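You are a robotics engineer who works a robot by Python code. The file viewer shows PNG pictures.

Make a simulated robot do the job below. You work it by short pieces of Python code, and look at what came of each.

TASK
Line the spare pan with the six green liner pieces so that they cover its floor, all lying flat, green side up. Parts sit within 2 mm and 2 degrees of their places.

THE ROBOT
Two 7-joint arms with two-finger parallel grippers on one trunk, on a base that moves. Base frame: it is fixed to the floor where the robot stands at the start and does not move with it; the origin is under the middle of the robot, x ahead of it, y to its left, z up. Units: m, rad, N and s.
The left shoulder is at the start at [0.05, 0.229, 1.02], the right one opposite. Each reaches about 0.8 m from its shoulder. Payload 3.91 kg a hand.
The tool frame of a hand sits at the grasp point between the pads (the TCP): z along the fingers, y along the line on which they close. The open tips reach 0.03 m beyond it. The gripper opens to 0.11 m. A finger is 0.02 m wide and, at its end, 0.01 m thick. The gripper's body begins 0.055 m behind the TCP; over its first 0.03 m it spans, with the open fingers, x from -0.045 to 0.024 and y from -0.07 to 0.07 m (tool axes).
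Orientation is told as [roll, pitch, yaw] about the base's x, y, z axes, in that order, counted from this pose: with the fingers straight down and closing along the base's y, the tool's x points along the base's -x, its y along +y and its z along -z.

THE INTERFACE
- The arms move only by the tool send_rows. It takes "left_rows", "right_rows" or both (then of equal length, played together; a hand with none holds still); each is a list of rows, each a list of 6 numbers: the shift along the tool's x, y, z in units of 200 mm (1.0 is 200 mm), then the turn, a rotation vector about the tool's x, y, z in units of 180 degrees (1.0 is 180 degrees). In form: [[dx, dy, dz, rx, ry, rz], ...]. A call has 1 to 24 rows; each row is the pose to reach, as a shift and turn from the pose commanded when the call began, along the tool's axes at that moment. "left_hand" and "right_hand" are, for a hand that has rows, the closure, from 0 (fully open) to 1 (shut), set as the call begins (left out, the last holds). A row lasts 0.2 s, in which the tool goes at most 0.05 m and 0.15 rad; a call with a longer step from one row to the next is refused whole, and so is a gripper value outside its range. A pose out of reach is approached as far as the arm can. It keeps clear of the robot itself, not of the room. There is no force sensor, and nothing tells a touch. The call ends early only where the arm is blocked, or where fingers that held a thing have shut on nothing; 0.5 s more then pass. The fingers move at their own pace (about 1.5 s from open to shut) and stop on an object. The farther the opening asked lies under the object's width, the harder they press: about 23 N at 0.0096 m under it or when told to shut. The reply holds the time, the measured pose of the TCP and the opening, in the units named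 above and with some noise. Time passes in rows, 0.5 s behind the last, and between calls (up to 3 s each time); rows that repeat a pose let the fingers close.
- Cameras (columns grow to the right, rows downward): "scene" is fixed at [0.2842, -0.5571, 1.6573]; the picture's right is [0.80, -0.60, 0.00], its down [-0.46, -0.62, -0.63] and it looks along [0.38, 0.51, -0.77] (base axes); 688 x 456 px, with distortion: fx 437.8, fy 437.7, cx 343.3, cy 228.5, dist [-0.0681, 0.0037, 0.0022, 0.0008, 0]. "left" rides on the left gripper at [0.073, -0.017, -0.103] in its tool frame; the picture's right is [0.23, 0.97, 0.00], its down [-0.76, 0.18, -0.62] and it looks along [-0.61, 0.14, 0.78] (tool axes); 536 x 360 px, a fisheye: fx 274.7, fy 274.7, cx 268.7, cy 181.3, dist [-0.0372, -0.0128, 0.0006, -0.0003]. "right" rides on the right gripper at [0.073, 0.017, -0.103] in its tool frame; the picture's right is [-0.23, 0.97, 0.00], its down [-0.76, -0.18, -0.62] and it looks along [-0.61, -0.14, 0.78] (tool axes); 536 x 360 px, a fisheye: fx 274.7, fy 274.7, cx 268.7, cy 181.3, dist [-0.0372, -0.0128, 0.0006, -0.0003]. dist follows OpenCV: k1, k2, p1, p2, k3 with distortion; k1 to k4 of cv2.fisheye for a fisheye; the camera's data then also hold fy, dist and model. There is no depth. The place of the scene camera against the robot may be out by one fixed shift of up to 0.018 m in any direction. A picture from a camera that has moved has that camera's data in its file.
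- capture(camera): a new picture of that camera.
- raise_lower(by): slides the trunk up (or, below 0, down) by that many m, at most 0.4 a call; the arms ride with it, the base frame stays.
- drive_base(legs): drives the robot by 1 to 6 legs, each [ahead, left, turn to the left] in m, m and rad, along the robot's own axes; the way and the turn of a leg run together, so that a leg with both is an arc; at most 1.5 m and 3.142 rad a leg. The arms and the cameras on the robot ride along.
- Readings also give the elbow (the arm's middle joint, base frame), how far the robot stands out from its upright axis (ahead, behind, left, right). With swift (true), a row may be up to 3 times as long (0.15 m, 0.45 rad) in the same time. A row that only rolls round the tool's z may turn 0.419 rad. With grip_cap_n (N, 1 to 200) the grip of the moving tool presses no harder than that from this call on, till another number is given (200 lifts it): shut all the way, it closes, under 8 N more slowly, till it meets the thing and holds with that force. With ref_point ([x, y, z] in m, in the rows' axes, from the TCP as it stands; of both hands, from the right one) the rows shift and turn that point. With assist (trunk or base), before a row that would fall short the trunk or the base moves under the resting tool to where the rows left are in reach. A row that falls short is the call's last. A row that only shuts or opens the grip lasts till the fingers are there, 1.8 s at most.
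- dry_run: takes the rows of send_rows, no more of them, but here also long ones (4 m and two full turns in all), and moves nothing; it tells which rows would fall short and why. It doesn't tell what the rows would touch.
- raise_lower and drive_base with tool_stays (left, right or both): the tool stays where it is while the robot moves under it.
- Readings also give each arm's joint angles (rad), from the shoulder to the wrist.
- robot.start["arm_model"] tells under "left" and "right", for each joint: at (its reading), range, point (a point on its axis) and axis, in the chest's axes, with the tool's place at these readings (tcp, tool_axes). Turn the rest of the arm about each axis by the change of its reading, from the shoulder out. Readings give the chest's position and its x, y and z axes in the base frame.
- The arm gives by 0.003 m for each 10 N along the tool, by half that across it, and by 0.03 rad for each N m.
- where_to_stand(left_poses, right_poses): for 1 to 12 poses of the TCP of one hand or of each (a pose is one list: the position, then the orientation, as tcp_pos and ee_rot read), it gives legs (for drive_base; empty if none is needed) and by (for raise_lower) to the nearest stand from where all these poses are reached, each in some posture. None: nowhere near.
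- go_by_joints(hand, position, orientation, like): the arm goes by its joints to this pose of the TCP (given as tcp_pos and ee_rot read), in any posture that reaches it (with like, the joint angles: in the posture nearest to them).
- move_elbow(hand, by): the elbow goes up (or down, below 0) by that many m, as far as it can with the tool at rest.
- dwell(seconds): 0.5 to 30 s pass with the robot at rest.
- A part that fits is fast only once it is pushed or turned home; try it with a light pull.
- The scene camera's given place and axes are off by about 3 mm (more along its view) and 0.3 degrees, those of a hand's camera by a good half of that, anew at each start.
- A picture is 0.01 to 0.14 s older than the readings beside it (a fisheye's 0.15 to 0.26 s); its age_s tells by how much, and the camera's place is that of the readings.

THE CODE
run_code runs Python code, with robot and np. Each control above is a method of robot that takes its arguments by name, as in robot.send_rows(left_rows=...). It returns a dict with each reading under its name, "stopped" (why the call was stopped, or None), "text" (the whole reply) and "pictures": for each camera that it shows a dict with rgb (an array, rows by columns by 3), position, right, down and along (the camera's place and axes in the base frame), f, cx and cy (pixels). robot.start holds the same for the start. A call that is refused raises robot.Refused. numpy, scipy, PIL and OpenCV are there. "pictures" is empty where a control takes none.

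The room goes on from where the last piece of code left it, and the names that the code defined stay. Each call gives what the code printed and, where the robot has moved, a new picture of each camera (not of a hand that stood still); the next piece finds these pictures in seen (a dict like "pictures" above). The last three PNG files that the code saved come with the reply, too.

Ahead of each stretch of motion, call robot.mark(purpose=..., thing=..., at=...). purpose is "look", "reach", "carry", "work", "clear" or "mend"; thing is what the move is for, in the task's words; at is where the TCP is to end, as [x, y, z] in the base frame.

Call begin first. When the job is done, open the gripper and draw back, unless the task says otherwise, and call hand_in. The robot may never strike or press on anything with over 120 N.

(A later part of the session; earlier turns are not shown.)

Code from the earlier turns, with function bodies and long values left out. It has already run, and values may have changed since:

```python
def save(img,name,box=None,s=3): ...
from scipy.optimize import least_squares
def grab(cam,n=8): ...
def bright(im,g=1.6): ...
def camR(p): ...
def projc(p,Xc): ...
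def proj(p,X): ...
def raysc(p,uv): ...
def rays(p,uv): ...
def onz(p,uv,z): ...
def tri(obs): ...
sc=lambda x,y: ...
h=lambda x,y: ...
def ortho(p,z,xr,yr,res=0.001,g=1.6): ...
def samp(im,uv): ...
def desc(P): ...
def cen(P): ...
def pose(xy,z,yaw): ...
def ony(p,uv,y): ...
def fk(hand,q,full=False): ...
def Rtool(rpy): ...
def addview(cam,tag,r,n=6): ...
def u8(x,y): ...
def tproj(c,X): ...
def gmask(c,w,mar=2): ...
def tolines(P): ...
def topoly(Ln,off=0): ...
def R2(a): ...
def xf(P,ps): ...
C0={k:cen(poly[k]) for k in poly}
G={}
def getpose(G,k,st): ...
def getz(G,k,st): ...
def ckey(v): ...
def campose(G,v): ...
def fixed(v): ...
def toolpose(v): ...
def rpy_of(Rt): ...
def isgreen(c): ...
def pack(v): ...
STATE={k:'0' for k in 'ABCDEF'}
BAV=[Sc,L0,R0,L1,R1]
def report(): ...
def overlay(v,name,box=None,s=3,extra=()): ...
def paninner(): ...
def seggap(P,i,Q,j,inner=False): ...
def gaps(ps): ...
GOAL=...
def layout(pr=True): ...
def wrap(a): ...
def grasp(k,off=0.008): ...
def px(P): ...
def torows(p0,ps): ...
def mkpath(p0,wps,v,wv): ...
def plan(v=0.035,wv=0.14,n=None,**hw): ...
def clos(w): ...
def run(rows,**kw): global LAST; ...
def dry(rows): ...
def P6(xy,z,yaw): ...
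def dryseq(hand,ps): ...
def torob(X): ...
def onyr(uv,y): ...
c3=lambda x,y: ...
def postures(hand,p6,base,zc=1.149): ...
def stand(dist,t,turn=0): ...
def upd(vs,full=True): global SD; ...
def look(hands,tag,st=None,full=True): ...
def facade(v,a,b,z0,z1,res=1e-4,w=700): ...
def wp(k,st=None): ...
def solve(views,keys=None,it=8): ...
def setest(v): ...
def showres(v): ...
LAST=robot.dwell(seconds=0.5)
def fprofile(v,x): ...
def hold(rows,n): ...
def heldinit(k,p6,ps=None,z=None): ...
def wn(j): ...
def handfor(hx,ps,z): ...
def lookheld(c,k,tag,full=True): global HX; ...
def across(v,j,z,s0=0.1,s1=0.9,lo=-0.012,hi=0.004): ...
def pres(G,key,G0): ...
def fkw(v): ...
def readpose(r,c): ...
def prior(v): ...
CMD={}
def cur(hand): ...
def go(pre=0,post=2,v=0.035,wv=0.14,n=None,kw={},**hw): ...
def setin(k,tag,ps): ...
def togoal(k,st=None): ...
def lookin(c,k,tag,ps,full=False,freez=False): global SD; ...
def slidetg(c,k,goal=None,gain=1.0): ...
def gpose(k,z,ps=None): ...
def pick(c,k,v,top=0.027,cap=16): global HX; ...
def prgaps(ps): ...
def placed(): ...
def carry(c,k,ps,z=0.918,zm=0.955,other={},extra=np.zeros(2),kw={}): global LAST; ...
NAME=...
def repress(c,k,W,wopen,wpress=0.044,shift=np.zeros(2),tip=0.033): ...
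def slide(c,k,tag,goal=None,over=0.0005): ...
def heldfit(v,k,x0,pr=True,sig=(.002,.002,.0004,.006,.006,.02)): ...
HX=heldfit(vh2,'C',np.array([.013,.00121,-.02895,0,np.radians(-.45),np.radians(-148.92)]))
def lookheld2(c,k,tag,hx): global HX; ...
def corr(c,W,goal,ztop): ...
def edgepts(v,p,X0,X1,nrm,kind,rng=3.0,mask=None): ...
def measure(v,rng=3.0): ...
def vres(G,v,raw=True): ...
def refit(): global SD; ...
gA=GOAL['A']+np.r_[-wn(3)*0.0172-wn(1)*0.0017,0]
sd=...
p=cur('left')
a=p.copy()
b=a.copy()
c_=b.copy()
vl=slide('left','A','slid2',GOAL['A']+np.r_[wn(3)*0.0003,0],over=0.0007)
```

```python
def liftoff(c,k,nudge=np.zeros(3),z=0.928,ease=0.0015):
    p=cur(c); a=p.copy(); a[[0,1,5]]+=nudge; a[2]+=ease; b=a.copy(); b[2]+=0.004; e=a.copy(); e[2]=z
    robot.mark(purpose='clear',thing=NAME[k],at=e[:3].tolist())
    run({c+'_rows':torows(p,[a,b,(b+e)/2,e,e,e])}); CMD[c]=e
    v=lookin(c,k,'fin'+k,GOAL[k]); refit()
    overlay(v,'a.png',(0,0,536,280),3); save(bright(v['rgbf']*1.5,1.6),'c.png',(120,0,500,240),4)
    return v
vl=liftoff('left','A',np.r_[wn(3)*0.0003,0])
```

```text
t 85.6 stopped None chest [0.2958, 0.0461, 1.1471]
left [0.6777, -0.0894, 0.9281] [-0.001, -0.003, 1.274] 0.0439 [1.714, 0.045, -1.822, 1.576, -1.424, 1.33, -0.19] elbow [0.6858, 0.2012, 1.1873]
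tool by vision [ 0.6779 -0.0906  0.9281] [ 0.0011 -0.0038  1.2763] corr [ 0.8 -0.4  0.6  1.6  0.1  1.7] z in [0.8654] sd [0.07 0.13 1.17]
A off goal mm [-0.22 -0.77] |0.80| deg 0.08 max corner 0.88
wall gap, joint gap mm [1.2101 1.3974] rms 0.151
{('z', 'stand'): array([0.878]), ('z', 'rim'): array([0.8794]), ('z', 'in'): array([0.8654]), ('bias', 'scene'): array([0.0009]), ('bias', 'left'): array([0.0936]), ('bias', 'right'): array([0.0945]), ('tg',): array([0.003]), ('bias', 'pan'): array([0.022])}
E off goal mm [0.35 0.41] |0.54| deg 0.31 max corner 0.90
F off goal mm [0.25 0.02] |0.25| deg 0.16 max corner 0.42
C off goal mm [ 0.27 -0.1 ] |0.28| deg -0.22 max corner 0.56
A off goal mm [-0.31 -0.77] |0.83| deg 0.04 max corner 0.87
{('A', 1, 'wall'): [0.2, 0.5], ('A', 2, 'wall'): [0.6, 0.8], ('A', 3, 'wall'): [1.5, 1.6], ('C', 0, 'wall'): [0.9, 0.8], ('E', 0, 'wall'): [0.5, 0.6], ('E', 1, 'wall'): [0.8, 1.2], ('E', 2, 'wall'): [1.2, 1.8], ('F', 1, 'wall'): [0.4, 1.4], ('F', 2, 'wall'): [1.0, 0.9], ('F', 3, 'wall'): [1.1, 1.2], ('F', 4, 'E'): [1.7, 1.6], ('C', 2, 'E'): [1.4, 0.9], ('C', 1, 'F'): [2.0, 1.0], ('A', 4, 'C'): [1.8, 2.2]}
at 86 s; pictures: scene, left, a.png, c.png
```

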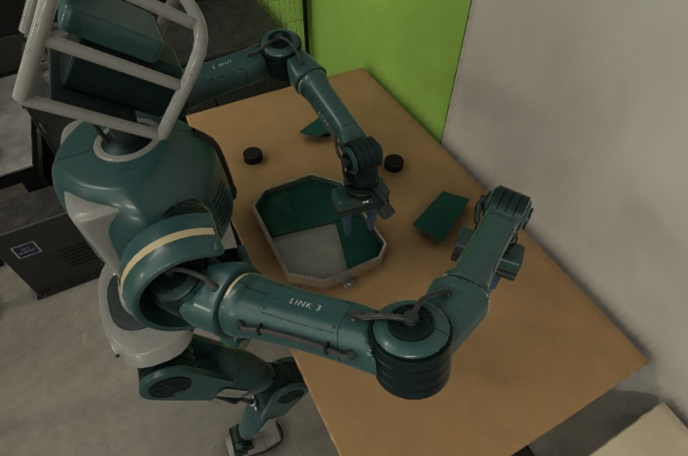

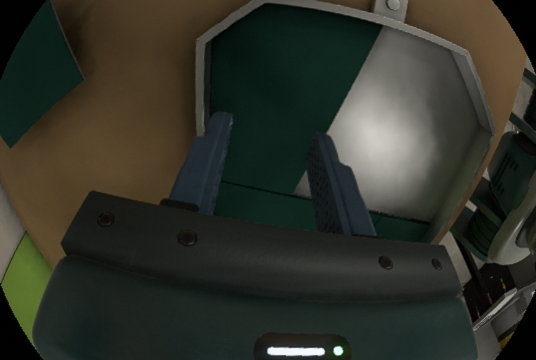

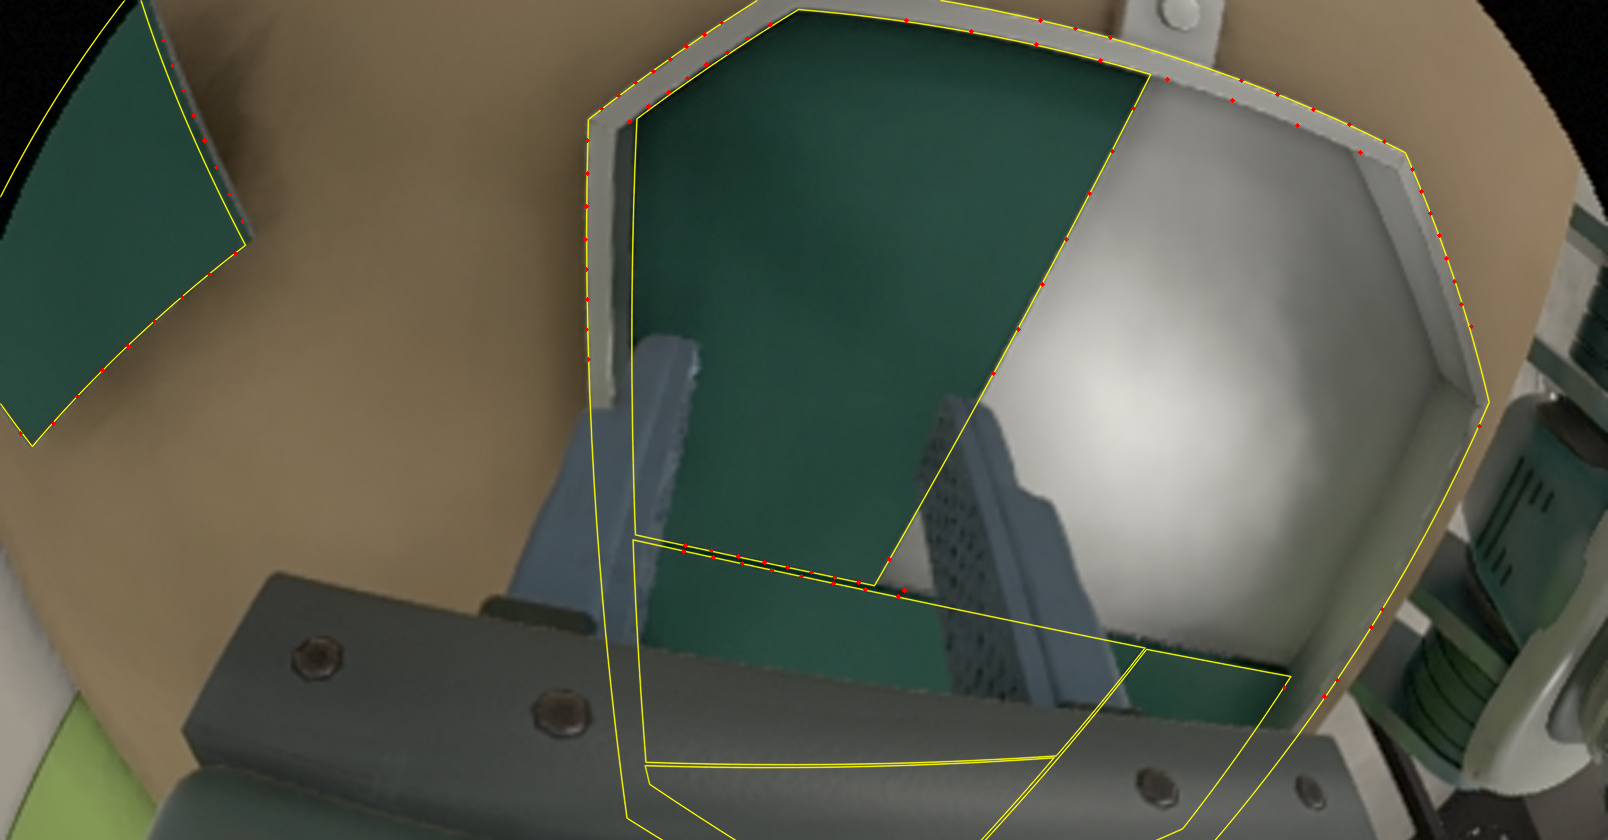

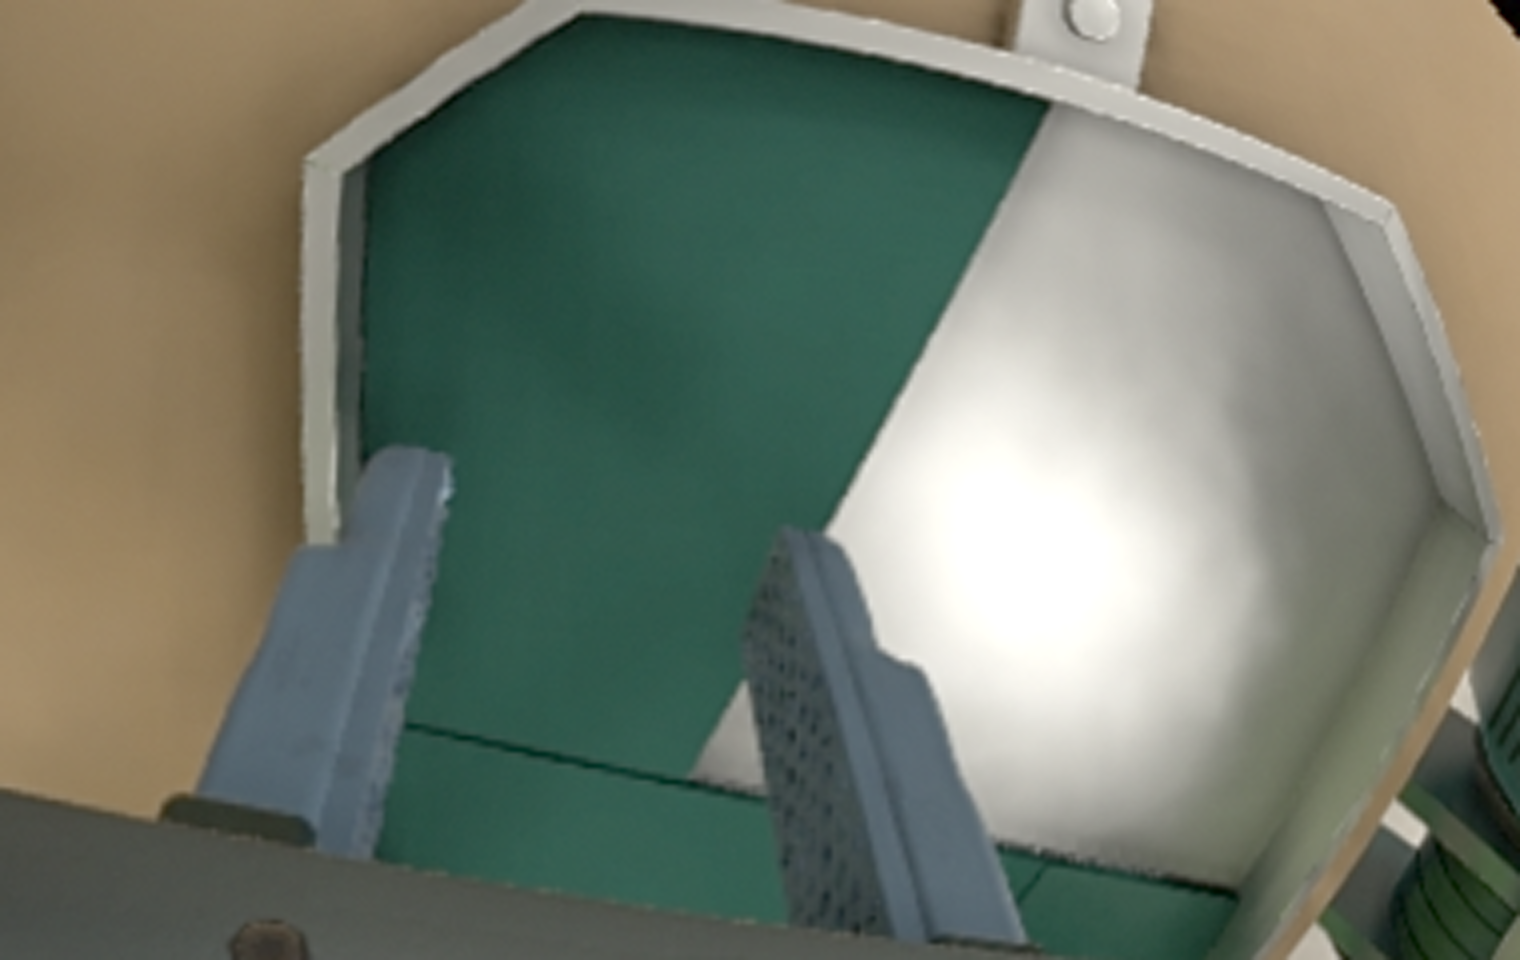

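```python
setest(vl); p=cur('left'); tg=gpose('B',0.935); mid=(p+tg)/2; mid[2]=0.95
rows=plan(left=[mid,tg]); print(len(rows['left_rows'])); t=robot.dry_run(**rows)['text']; print(t)
if 'every row' in t:
    robot.mark(purpose='reach',thing=NAME['B'],at=gpose('B',0.905)[:3].tolist())
    go(left=[mid,tg],kw=dict(left_hand=clos(0.087)))
    vl,=look(['left'],'hoverB'); layout(False); print(G['z','stand'],G['z','in'],G['z','rim'],*desc(topoly(G['sh','B']))); print(grasp('B'))
    overlay(vl,'a.png',(0,0,536,280),3)
def fingergap(k,ps,w,th=0.010):
    p=gpose(k,0,ps); out=[]
    for sy in(-1,1):
        F_=xf((np.array([[-.01,0],[.01,0],[.01,th],[-.01,th]])+[0,w/2])*[1,sy],p[[0,1,5]])
        out.append(min((G['sh','pan'][j,1]-0.005-(F_-C0['pan'])@wn(j)).min() for j in range(8)))
    return np.round(np.array(out)*1000,1)
for d,e in((0.02,0.0015),(0.024,0.002),(0.028,0.0024)):
    gB=GOAL['B']+np.r_[-wn(1)*d-wn(7)*e,0]; w,a=gaps({**placed(),'B':gB}); print(d,{kk:(x*1000).round(1).tolist() for kk,x in {**w,**a}.items() if 'B' in kk},fingergap('B',gB,0.078))
print(fingergap('A',gA,0.088))
```

```text
14
every row is in reach
t 88.9 stopped None chest [0.2965, 0.0455, 1.1478]
left [0.8485, 0.2908, 0.9364] [-0.004, 0.001, 0.04] 0.0869 [1.728, 0.991, -1.864, 1.555, -1.478, 1.408, -2.375] elbow [0.6143, 0.4747, 1.1728]
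  left read-cmd [ 2.5  0.3  0.6 -4.4  0.3 -3.8]
left tool by vision [0.8473 0.29   0.9356] [-0.0047  0.002   0.0409] corr [-1.  -0.4  0.  -0.4  1.7  0.2]
wall gap, joint gap mm [1.2077 1.4017] rms 0.143
[0.8779] [0.8653] [0.8794] len [ 46.8  77.3  57.   61.7 137.1] ang [ 74.3 130.1 139.9 104.9  90.8] dir [ -59.5   -9.6   30.5  105.6 -165.2] area 83.6
{'p': array([-0.0042, -0.0017]), 'yaw': np.float64(0.04536380775676902), 'w': np.float64(0.07169051418782663), 'ends': [[59, -16], [-53, 81]], 'half': np.float64(12.23113190030221)}
0.02 {('B', 0, 'wall'): [2.6, 2.7], ('B', 1, 'wall'): [17.7, 17.5], ('B', 2, 'wall'): [21.1, 21.2], ('B', 3, 'A'): [5.0, 5.3]} [ 0.8 67.9]
0.024 {('B', 0, 'wall'): [3.1, 3.2], ('B', 1, 'wall'): [21.1, 20.9], ('B', 2, 'wall'): [25.1, 25.2], ('B', 3, 'A'): [5.6, 5.9]} [ 4.2 68.4]
0.028 {('B', 0, 'wall'): [3.5, 3.6], ('B', 1, 'wall'): [24.4, 24.2], ('B', 2, 'wall'): [29.1, 29.2], ('B', 3, 'A'): [6.2, 6.5]} [ 7.6 68.8]
[ 3.3 70. ]
at 89 s; pictures: scene, left, a.png
```

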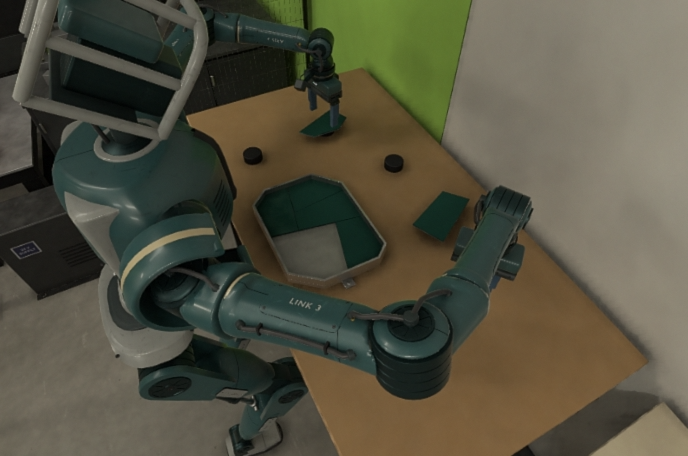

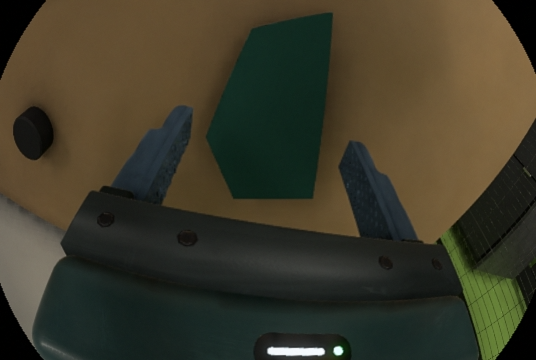

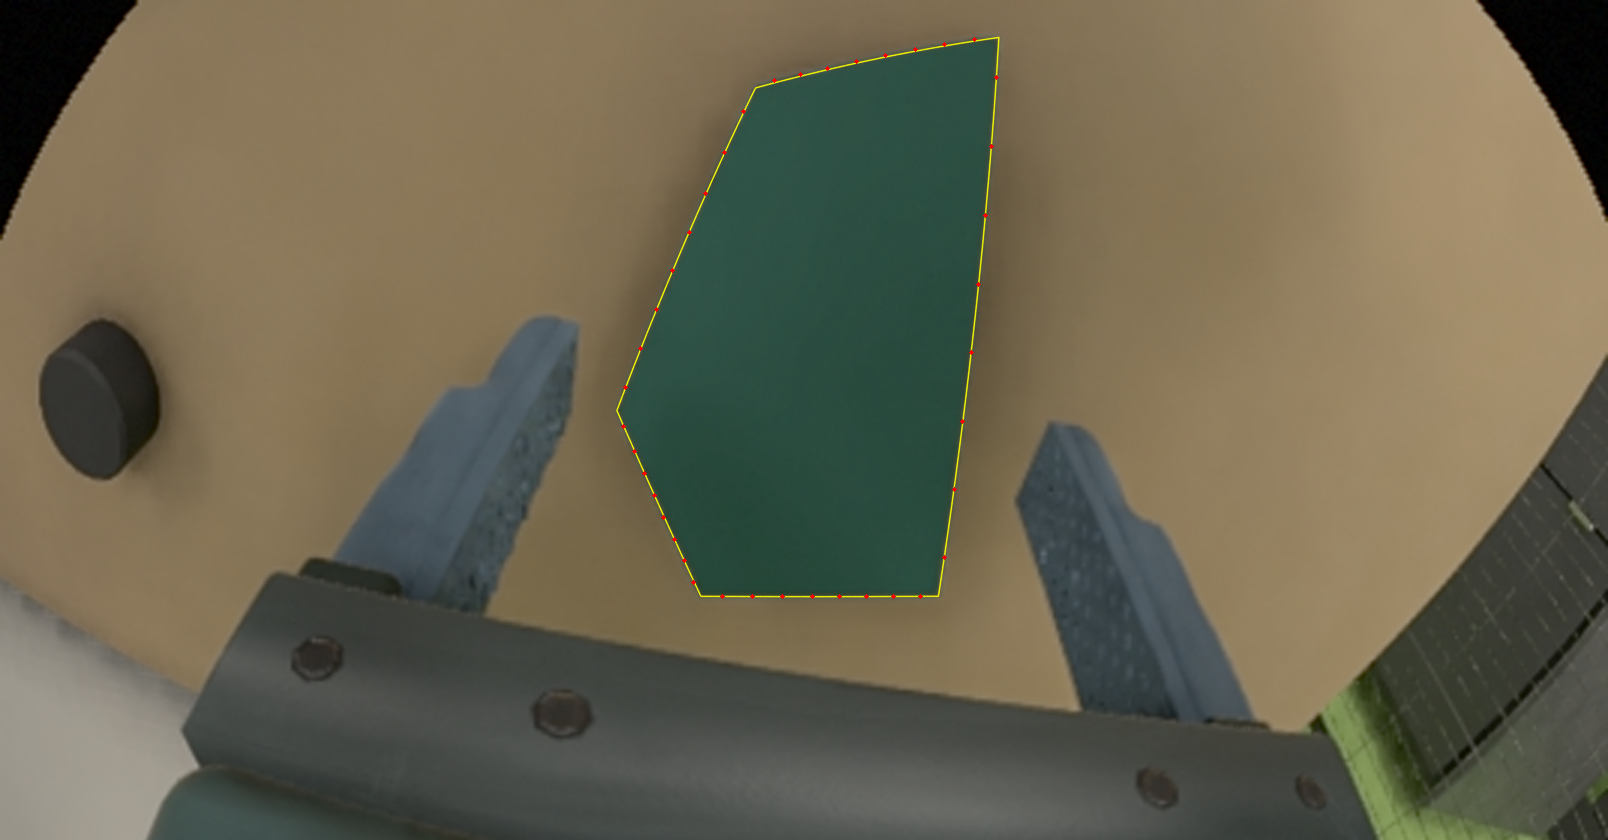

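```python
vh=pick('left','B',vl,top=0.0268)
assert abs(LAST['left_gripper_width']-grasp('B')['w'])<0.0025 and -0.029<HX[2]<-0.025
HXB=HX.copy(); gB=GOAL['B']+np.r_[-wn(1)*0.0225-wn(7)*0.003,0]; print(fingergap('B',gB,0.0775))
robot.mark(purpose='carry',thing=NAME['B'],at=handfor(HX,gB,0.892)[:3].tolist())
tg=cur('left');tg[2]+=0.008
go(left=[tg],v=0.006,post=1)
vh2=addview('left','liftB',LAST); HX=heldfit(vh2,'B',HX)
assert np.abs(HX-HXB)[:3].max()<0.0008 and np.abs(HX-HXB)[3:].max()<0.015
del STATE['B']
p=cur('left'); tg=handfor(HX,gB,0.919); b=p+0.08*(tg-p); b[2]=0.935; mid=(p+tg)/2; mid[2]=0.95; d=p+0.93*(tg-p); d[2]=0.934
t=robot.dry_run(**plan(left=[b,mid,d,tg,handfor(HX,gB,0.892),handfor(HX,GOAL['B'],0.895)]))['text']; print(t)
assert 'every row' in t
go(left=[b,mid,d,tg])
vl,W=lookheld('left','B','overB'); layout(False); prgaps({**placed(),'B':W[[0,1,5]]})
overlay(vl,'a.png',(0,0,536,280),3,[(xf(topoly(G['sh','B']),W[[0,1,5]]),W[2])])
```

```text
t 90.2 stopped None chest [0.2953, 0.0473, 1.1495]
left [0.8481, 0.2912, 0.9057] [-0.003, -0.001, 0.042] 0.0869 [1.698, 0.977, -1.922, 1.546, -1.491, 1.326, -2.372] elbow [0.618, 0.4727, 1.1669]
  left read-cmd [ 1.   1.7  1.4 -1.9 -0.9 -4.1]
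t 91.7 stopped None chest [0.2954, 0.0472, 1.1494]
left [0.8484, 0.2911, 0.9057] [-0.003, -0.001, 0.042] 0.0725 [1.696, 0.976, -1.922, 1.545, -1.491, 1.326, -2.372] elbow [0.6181, 0.4695, 1.1668]
held B [  3.95   1.55 -26.94] [ 0.06  0.17 -2.46] sd [0.04 0.04 0.09 4.6  2.74 0.99] edges [8 8 7 0 8] mad 0.074
expected [  4.23   1.48 -26.6 ] -2.6 w 0.07169051418782663
[ 4.  69.3]
t 92.8 stopped None chest [0.2955, 0.0472, 1.1494]
left [0.8472, 0.2909, 0.9134] [-0.003, 0.0, 0.04] 0.0724 [1.709, 0.981, -1.915, 1.55, -1.485, 1.344, -2.374] elbow [0.6162, 0.4699, 1.1686]
  left read-cmd [ 0.5  1.8  0.4 -1.9  1.2 -5.4]
held B [  3.93   1.56 -26.95] [-0.    0.16 -2.44] sd [0.04 0.03 0.09 4.04 2.56 0.97] edges [8 8 7 0 8] mad 0.055
every row is in reach
t 96.5 stopped None chest [0.2955, 0.0474, 1.149]
left [0.5602, -0.0709, 0.9184] [-0.002, 0.002, -0.655] 0.0724 [1.672, 0.016, -1.78, 1.936, -1.548, 1.34, -1.707] elbow [0.6859, 0.1926, 1.1779]
  left read-cmd [ 0.4  1.5 -0.6 -1.6  1.3  0.3]
held B [  4.14   1.6  -27.02] [ 0.14  0.22 -2.44] sd [0.05 0.04 0.1  4.78 2.96 1.12] edges [8 8 6 0 8] mad 0.077
tool by vision [ 0.5604 -0.0708  0.9191  0.0064 -0.0031 -0.6543] corr [-0.3 -0.5  0.3  3.7 -8.4 -0. ]
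plate [ 0.5648 -0.0719  0.8921] [  0.5183   0.057  -39.924 ] to goal mm/deg [ 7.97 22.99] 0.02
wall gap, joint gap mm [1.2784 1.448 ] rms 0.141
{('A', 1, 'wall'): [0.3, 0.6], ('A', 2, 'wall'): [0.7, 0.9], ('A', 3, 'wall'): [1.5, 1.6], ('B', 0, 'wall'): [5.1, 5.3], ('B', 1, 'wall'): [22.4, 22.1], ('B', 2, 'wall'): [25.1, 25.2], ('C', 0, 'wall'): [1.0, 0.9], ('E', 0, 'wall'): [0.6, 0.7], ('E', 1, 'wall'): [0.9, 1.3], ('E', 2, 'wall'): [1.3, 1.9], ('F', 1, 'wall'): [0.5, 1.4], ('F', 2, 'wall'): [1.0, 1.0], ('F', 3, 'wall'): [1.1, 1.2], ('F', 4, 'E'): [1.7, 1.7], ('C', 2, 'E'): [1.4, 1.0], ('C', 1, 'F'): [2.0, 1.1], ('A', 4, 'C'): [1.8, 2.2], ('B', 3, 'A'): [3.7, 4.0]}
at 97 s; pictures: scene, left, a.png
```

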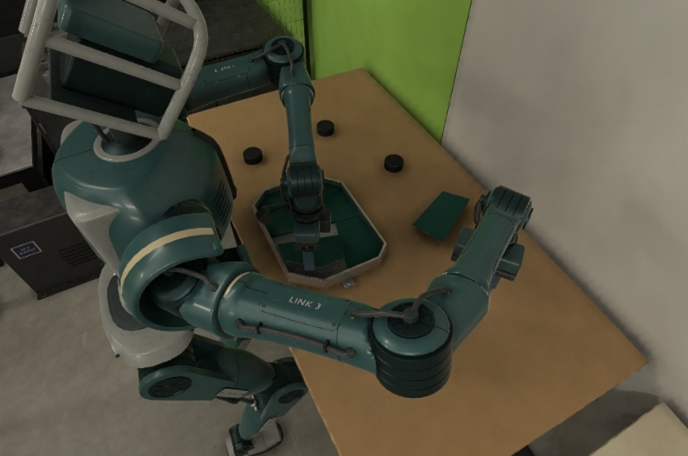

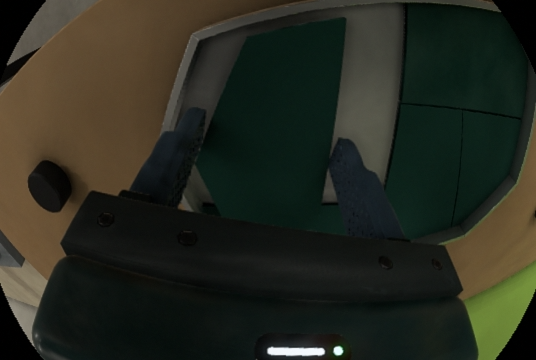

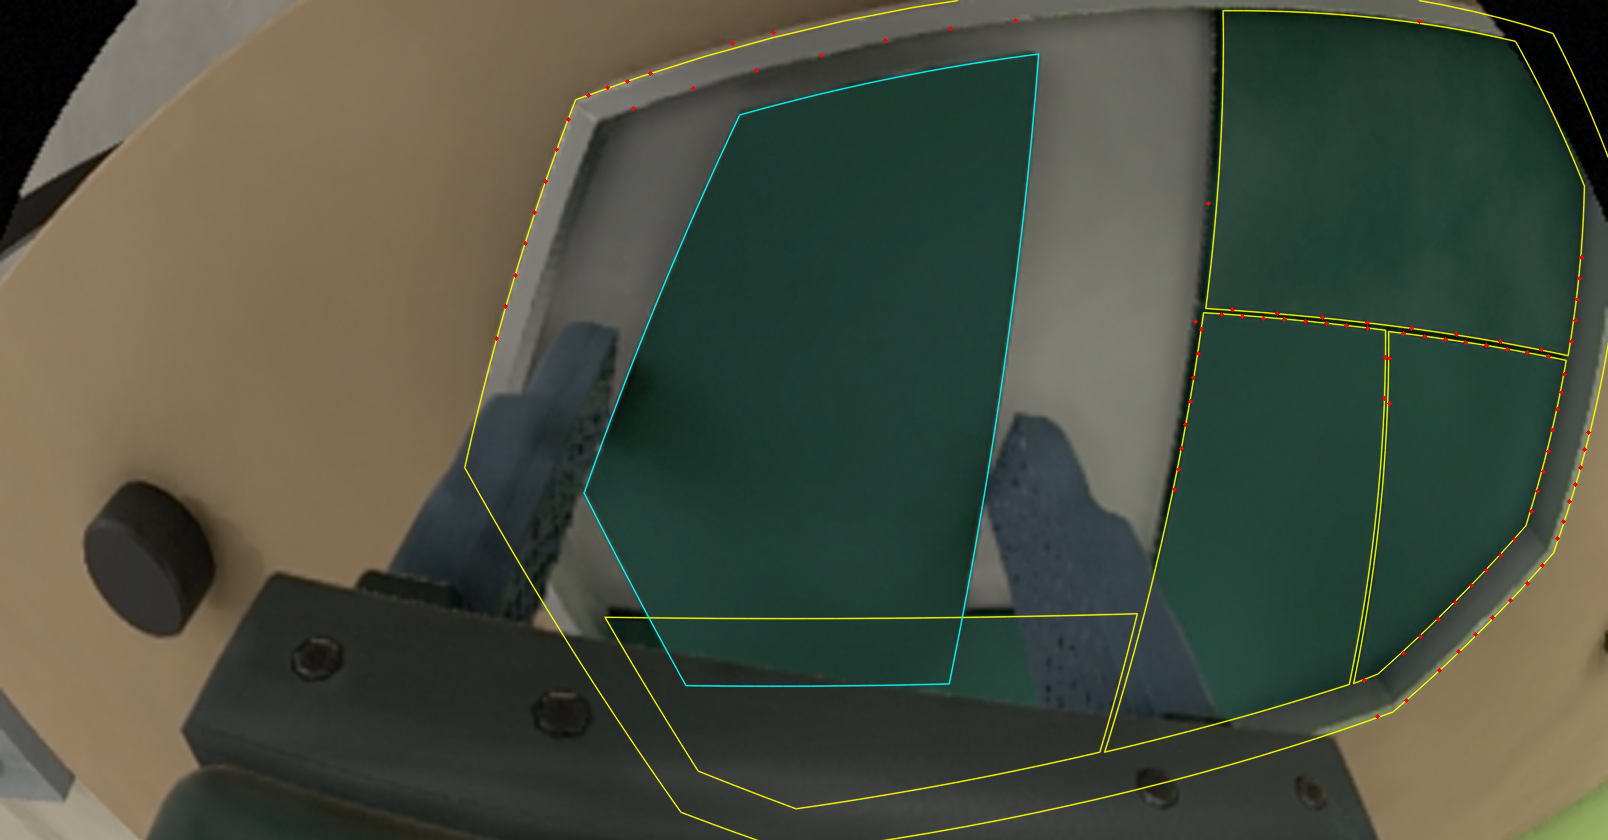

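```python
gB=GOAL['B']+np.r_[-wn(1)*0.0225-wn(7)*0.0028,0]
tg=corr('left',W,gB,G['z','in'][0])
go(left=[tg],v=0.009)
vl,W=lookheld2('left','B','downB',HX)
assert abs(W[2]-G['z','in'][0])<0.0015
CMD['left'][2]=toolpose(vl)[0][2]-max(0,W[2]-G['z','in'][0])*0.5
yw=cur('left')[5]
vl=repress('left','B',W,0.0775,wpress=0.034,shift=0.005*np.array([np.cos(yw),np.sin(yw)]),tip=0.0312)
vl=slide('left','B','slid',GOAL['B']+np.r_[wn(1)*0.0003+wn(7)*0.0002,0],over=0.0008)
```

```text
t 98.0 stopped None chest [0.2951, 0.0457, 1.1459]
left [0.5596, -0.073, 0.8927] [-0.003, 0.0, -0.655] 0.0724 [1.651, -0.002, -1.841, 1.923, -1.588, 1.286, -1.696] elbow [0.6863, 0.1834, 1.1671]
  left read-cmd [ 0.4  0.2 -0.2 -3.3 -0.2  1.4]
held B [  3.78   1.5  -26.78] [ 0.16  0.2  -2.45] sd [0.21 0.04 0.11 5.71 4.38 1.28] edges [0 8 7 0 8] mad 0.061
tool by vision [ 0.559  -0.0717  0.8927 -0.0025 -0.0013 -0.6514] corr [ 0.2  1.2  0.5 -0.1 -1.4  2.1]
plate [ 0.5632 -0.073   0.8657] [  0.0012   0.1381 -39.762 ] to goal mm/deg [ 6.32 21.81] 0.18
{('B', 0, 'wall'): [3.6, 3.9], ('B', 1, 'wall'): [20.3, 20.3], ('B', 2, 'wall'): [23.7, 24.0], ('B', 3, 'A'): [4.6, 5.1]}
t 99.8 stopped None chest [0.295, 0.0457, 1.1459]
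left [0.5589, -0.0742, 0.8994] [0.005, 0.0, -0.655] 0.0787 [1.663, -0.007, -1.827, 1.923, -1.573, 1.304, -1.696] elbow [0.6849, 0.1846, 1.1703]
  left read-cmd [-0.1 -0.6 -1.8  5.7 -0.3 -0.1]
t 101.3 stopped None chest [0.2946, 0.0461, 1.146]
left [0.5635, -0.0764, 0.8979] [0.0, -0.002, -0.654] 0.0385 [1.656, -0.005, -1.829, 1.906, -1.574, 1.299, -1.714] elbow [0.6856, 0.1878, 1.1669]
tool by vision [ 0.5627 -0.0751  0.8978] [-0.0007 -0.0019 -0.6508] corr [ 0.4  0.8  0.6 -1.4 -0.4  3.7] z in [0.8655] sd [0.09 0.09 1.21]
B off goal mm [ 8.19 24.44] |25.78| deg 0.31 max corner 26.13
t 103.3 stopped None chest [0.2948, 0.0462, 1.1459]
left [0.5553, -0.1003, 0.8981] [0.0, -0.003, -0.661] 0.0331 [1.646, -0.087, -1.815, 1.827, -1.562, 1.311, -1.717] elbow [0.679, 0.1643, 1.1638]
  left read-cmd [ 0.8  1.2  2.5  1.  -1.9 -0.8]
tool by vision [ 0.5545 -0.0998  0.898 ] [ 0.0009 -0.0006 -0.6584] corr [0.4 0.5 0.8 0.8 1.1 2.7] z in [0.8655] sd [0.27 0.12 1.71]
B off goal mm [0.31 0.29] |0.43| deg -0.28 max corner 0.82
{('A', 1, 'wall'): [0.3, 0.6], ('A', 2, 'wall'): [0.7, 0.9], ('A', 3, 'wall'): [1.5, 1.6], ('B', 0, 'wall'): [1.7, 1.6], ('B', 1, 'wall'): [2.2, 1.5], ('B', 2, 'wall'): [1.5, 1.4], ('C', 0, 'wall'): [1.0, 0.9], ('E', 0, 'wall'): [0.6, 0.7], ('E', 1, 'wall'): [0.9, 1.3], ('E', 2, 'wall'): [1.3, 1.9], ('F', 1, 'wall'): [0.5, 1.4], ('F', 2, 'wall'): [1.0, 1.0], ('F', 3, 'wall'): [1.1, 1.2], ('F', 4, 'E'): [1.7, 1.7], ('C', 2, 'E'): [1.4, 1.0], ('C', 1, 'F'): [2.0, 1.1], ('A', 4, 'C'): [1.8, 2.2], ('B', 3, 'A'): [1.4, 1.4]}
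at 103 s; pictures: scene, left, a.png, c.png
```

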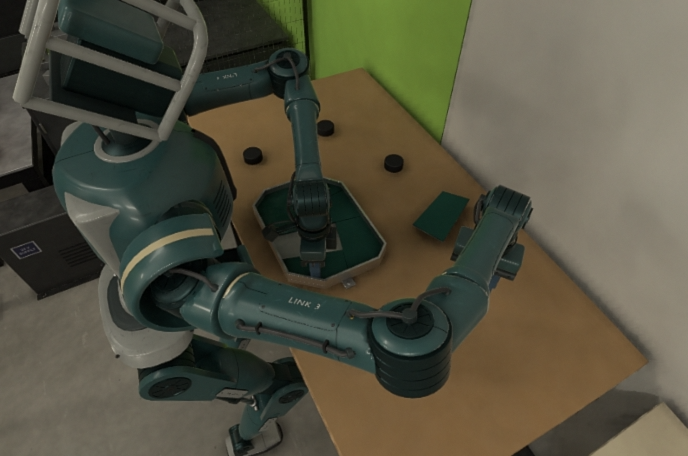

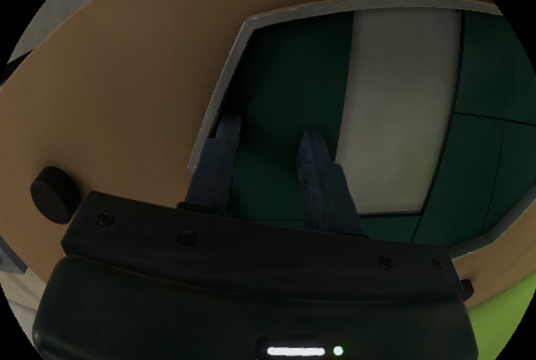

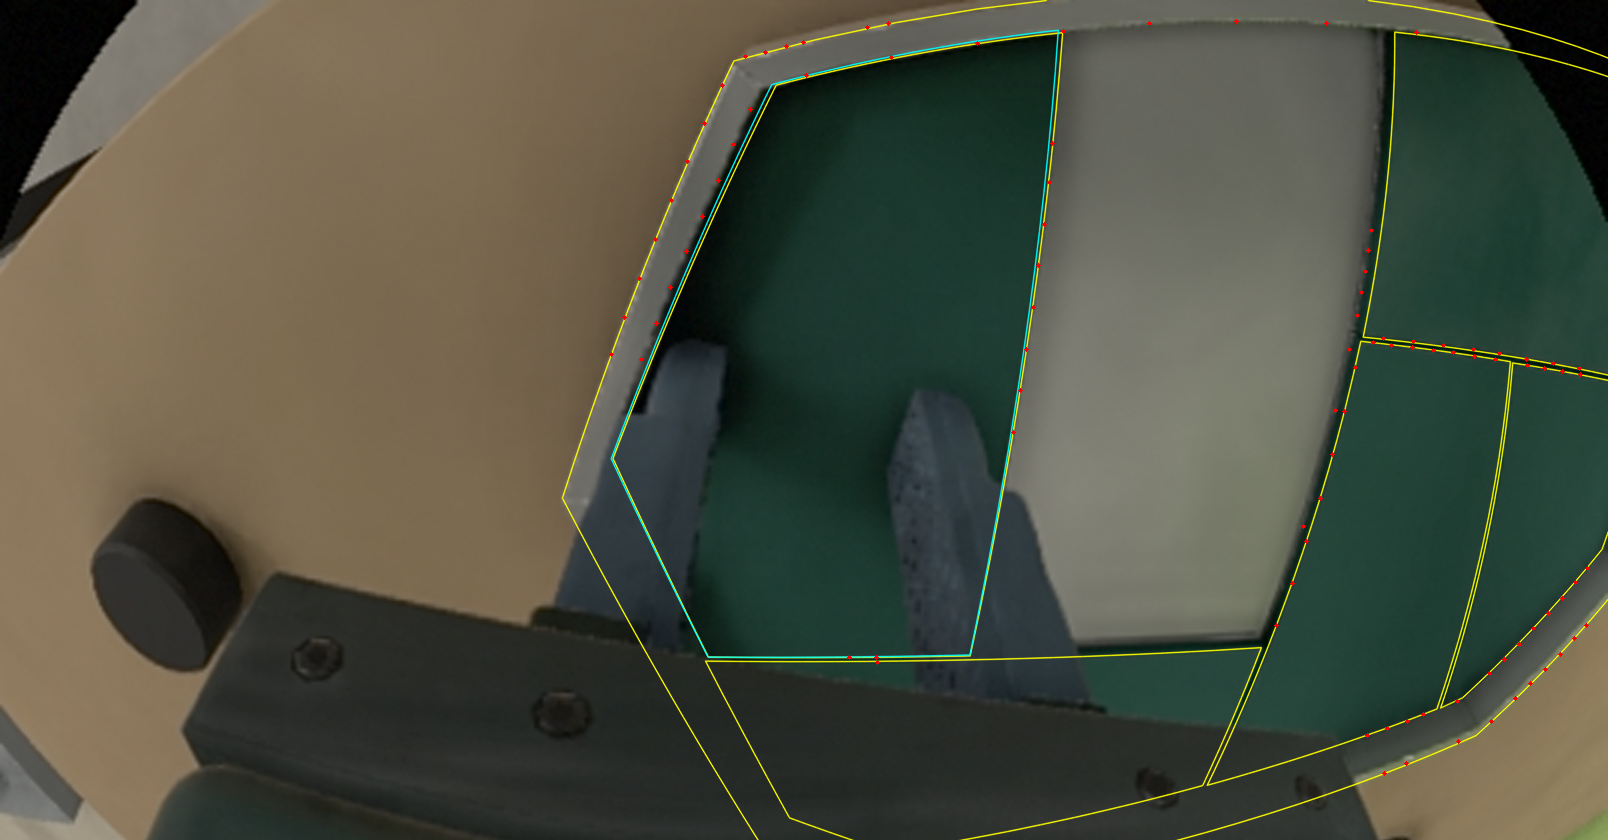

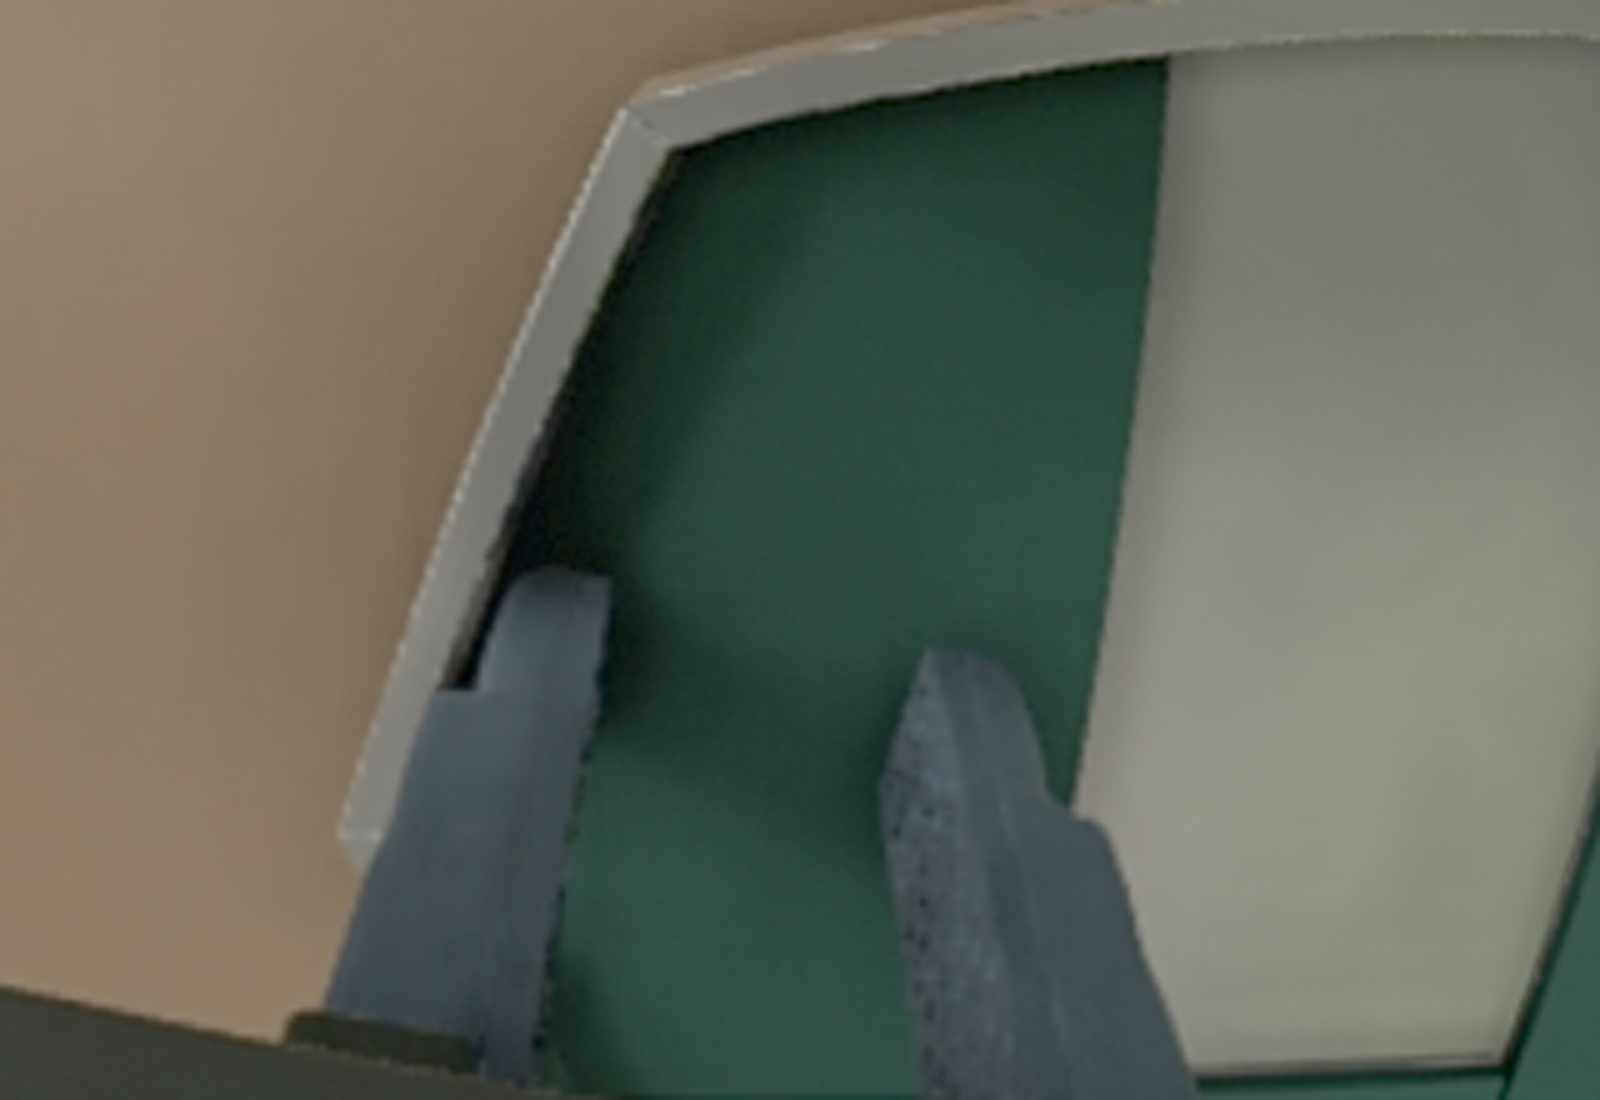

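```python
vl=liftoff('left','B',np.r_[wn(1)*0.0004,0.003])
def slot():
    pl=placed(); pl.pop('D',None)
    def gg(x):
        w,a=gaps({**pl,'D':x}); return {kk:g for kk,g in {**w,**a}.items() if 'D' in kk}
    s=least_squares(lambda x:np.exp(-np.concatenate(list(gg(x).values()))*1500),GOAL['D'],x_scale=[1e-3,1e-3,1e-2])
    print('slot centre - goal',((s.x-GOAL['D'])*1000).round(2),{kk:(x*1000).round(1).tolist() for kk,x in gg(s.x).items()}); return s.x
gD=slot()
```

```text
t 104.6 stopped None chest [0.295, 0.0457, 1.1459]
left [0.5548, -0.1006, 0.928] [0.001, -0.001, -0.663] 0.0336 [1.691, -0.079, -1.752, 1.841, -1.506, 1.356, -1.721] elbow [0.6801, 0.1662, 1.1795]
tool by vision [ 0.5533 -0.101   0.9271] [-0.0007 -0.0042 -0.6602] corr [ 0.3  0.8 -0.1 -2.8 -1.4  3.2] z in [0.8655] sd [0.39 0.19 1.67]
B off goal mm [ 1.03 -0.71] |1.25| deg -0.17 max corner 1.38
wall gap, joint gap mm [1.2114 1.382 ] rms 0.144
{('z', 'stand'): array([0.878]), ('z', 'rim'): array([0.8793]), ('z', 'in'): array([0.8654]), ('bias', 'scene'): array([-0.0082]), ('bias', 'left'): array([0.114]), ('bias', 'right'): array([0.0651]), ('tg',): array([0.0032]), ('bias', 'pan'): array([0.0205])}
E off goal mm [0.37 0.33] |0.50| deg 0.29 max corner 0.85
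F off goal mm [0.44 0.1 ] |0.45| deg 0.19 max corner 0.66
C off goal mm [ 0.39 -0.12] |0.41| deg -0.19 max corner 0.61
A off goal mm [-0.27 -0.74] |0.79| deg 0.02 max corner 0.81
B off goal mm [ 0.8  -0.72] |1.08| deg -0.11 max corner 1.18
{('A', 1, 'wall'): [0.2, 0.5], ('A', 2, 'wall'): [0.7, 0.8], ('A', 3, 'wall'): [1.5, 1.6], ('B', 0, 'wall'): [2.1, 2.2], ('B', 1, 'wall'): [1.5, 1.3], ('B', 2, 'wall'): [0.5, 0.6], ('C', 0, 'wall'): [0.8, 0.6], ('E', 0, 'wall'): [0.5, 0.7], ('E', 1, 'wall'): [0.9, 1.3], ('E', 2, 'wall'): [1.2, 1.7], ('F', 1, 'wall'): [0.2, 1.1], ('F', 2, 'wall'): [0.8, 0.8], ('F', 3, 'wall'): [1.0, 1.1], ('F', 4, 'E'): [1.7, 1.7], ('C', 2, 'E'): [1.4, 1.0], ('C', 1, 'F'): [2.1, 1.1], ('A', 4, 'C'): [1.8, 2.2], ('B', 3, 'A'): [0.4, 0.5]}
slot centre - goal [ 0.07 -0.12 -1.79] {('D', 2, 'wall'): [1.5, 1.6], ('E', 3, 'D'): [1.5, 2.1], ('C', 3, 'D'): [1.7, 1.7], ('D', 0, 'A'): [1.5, 1.5], ('B', 4, 'D'): [1.7, 1.5]}
at 105 s; pictures: scene, left, a.png, c.png
```

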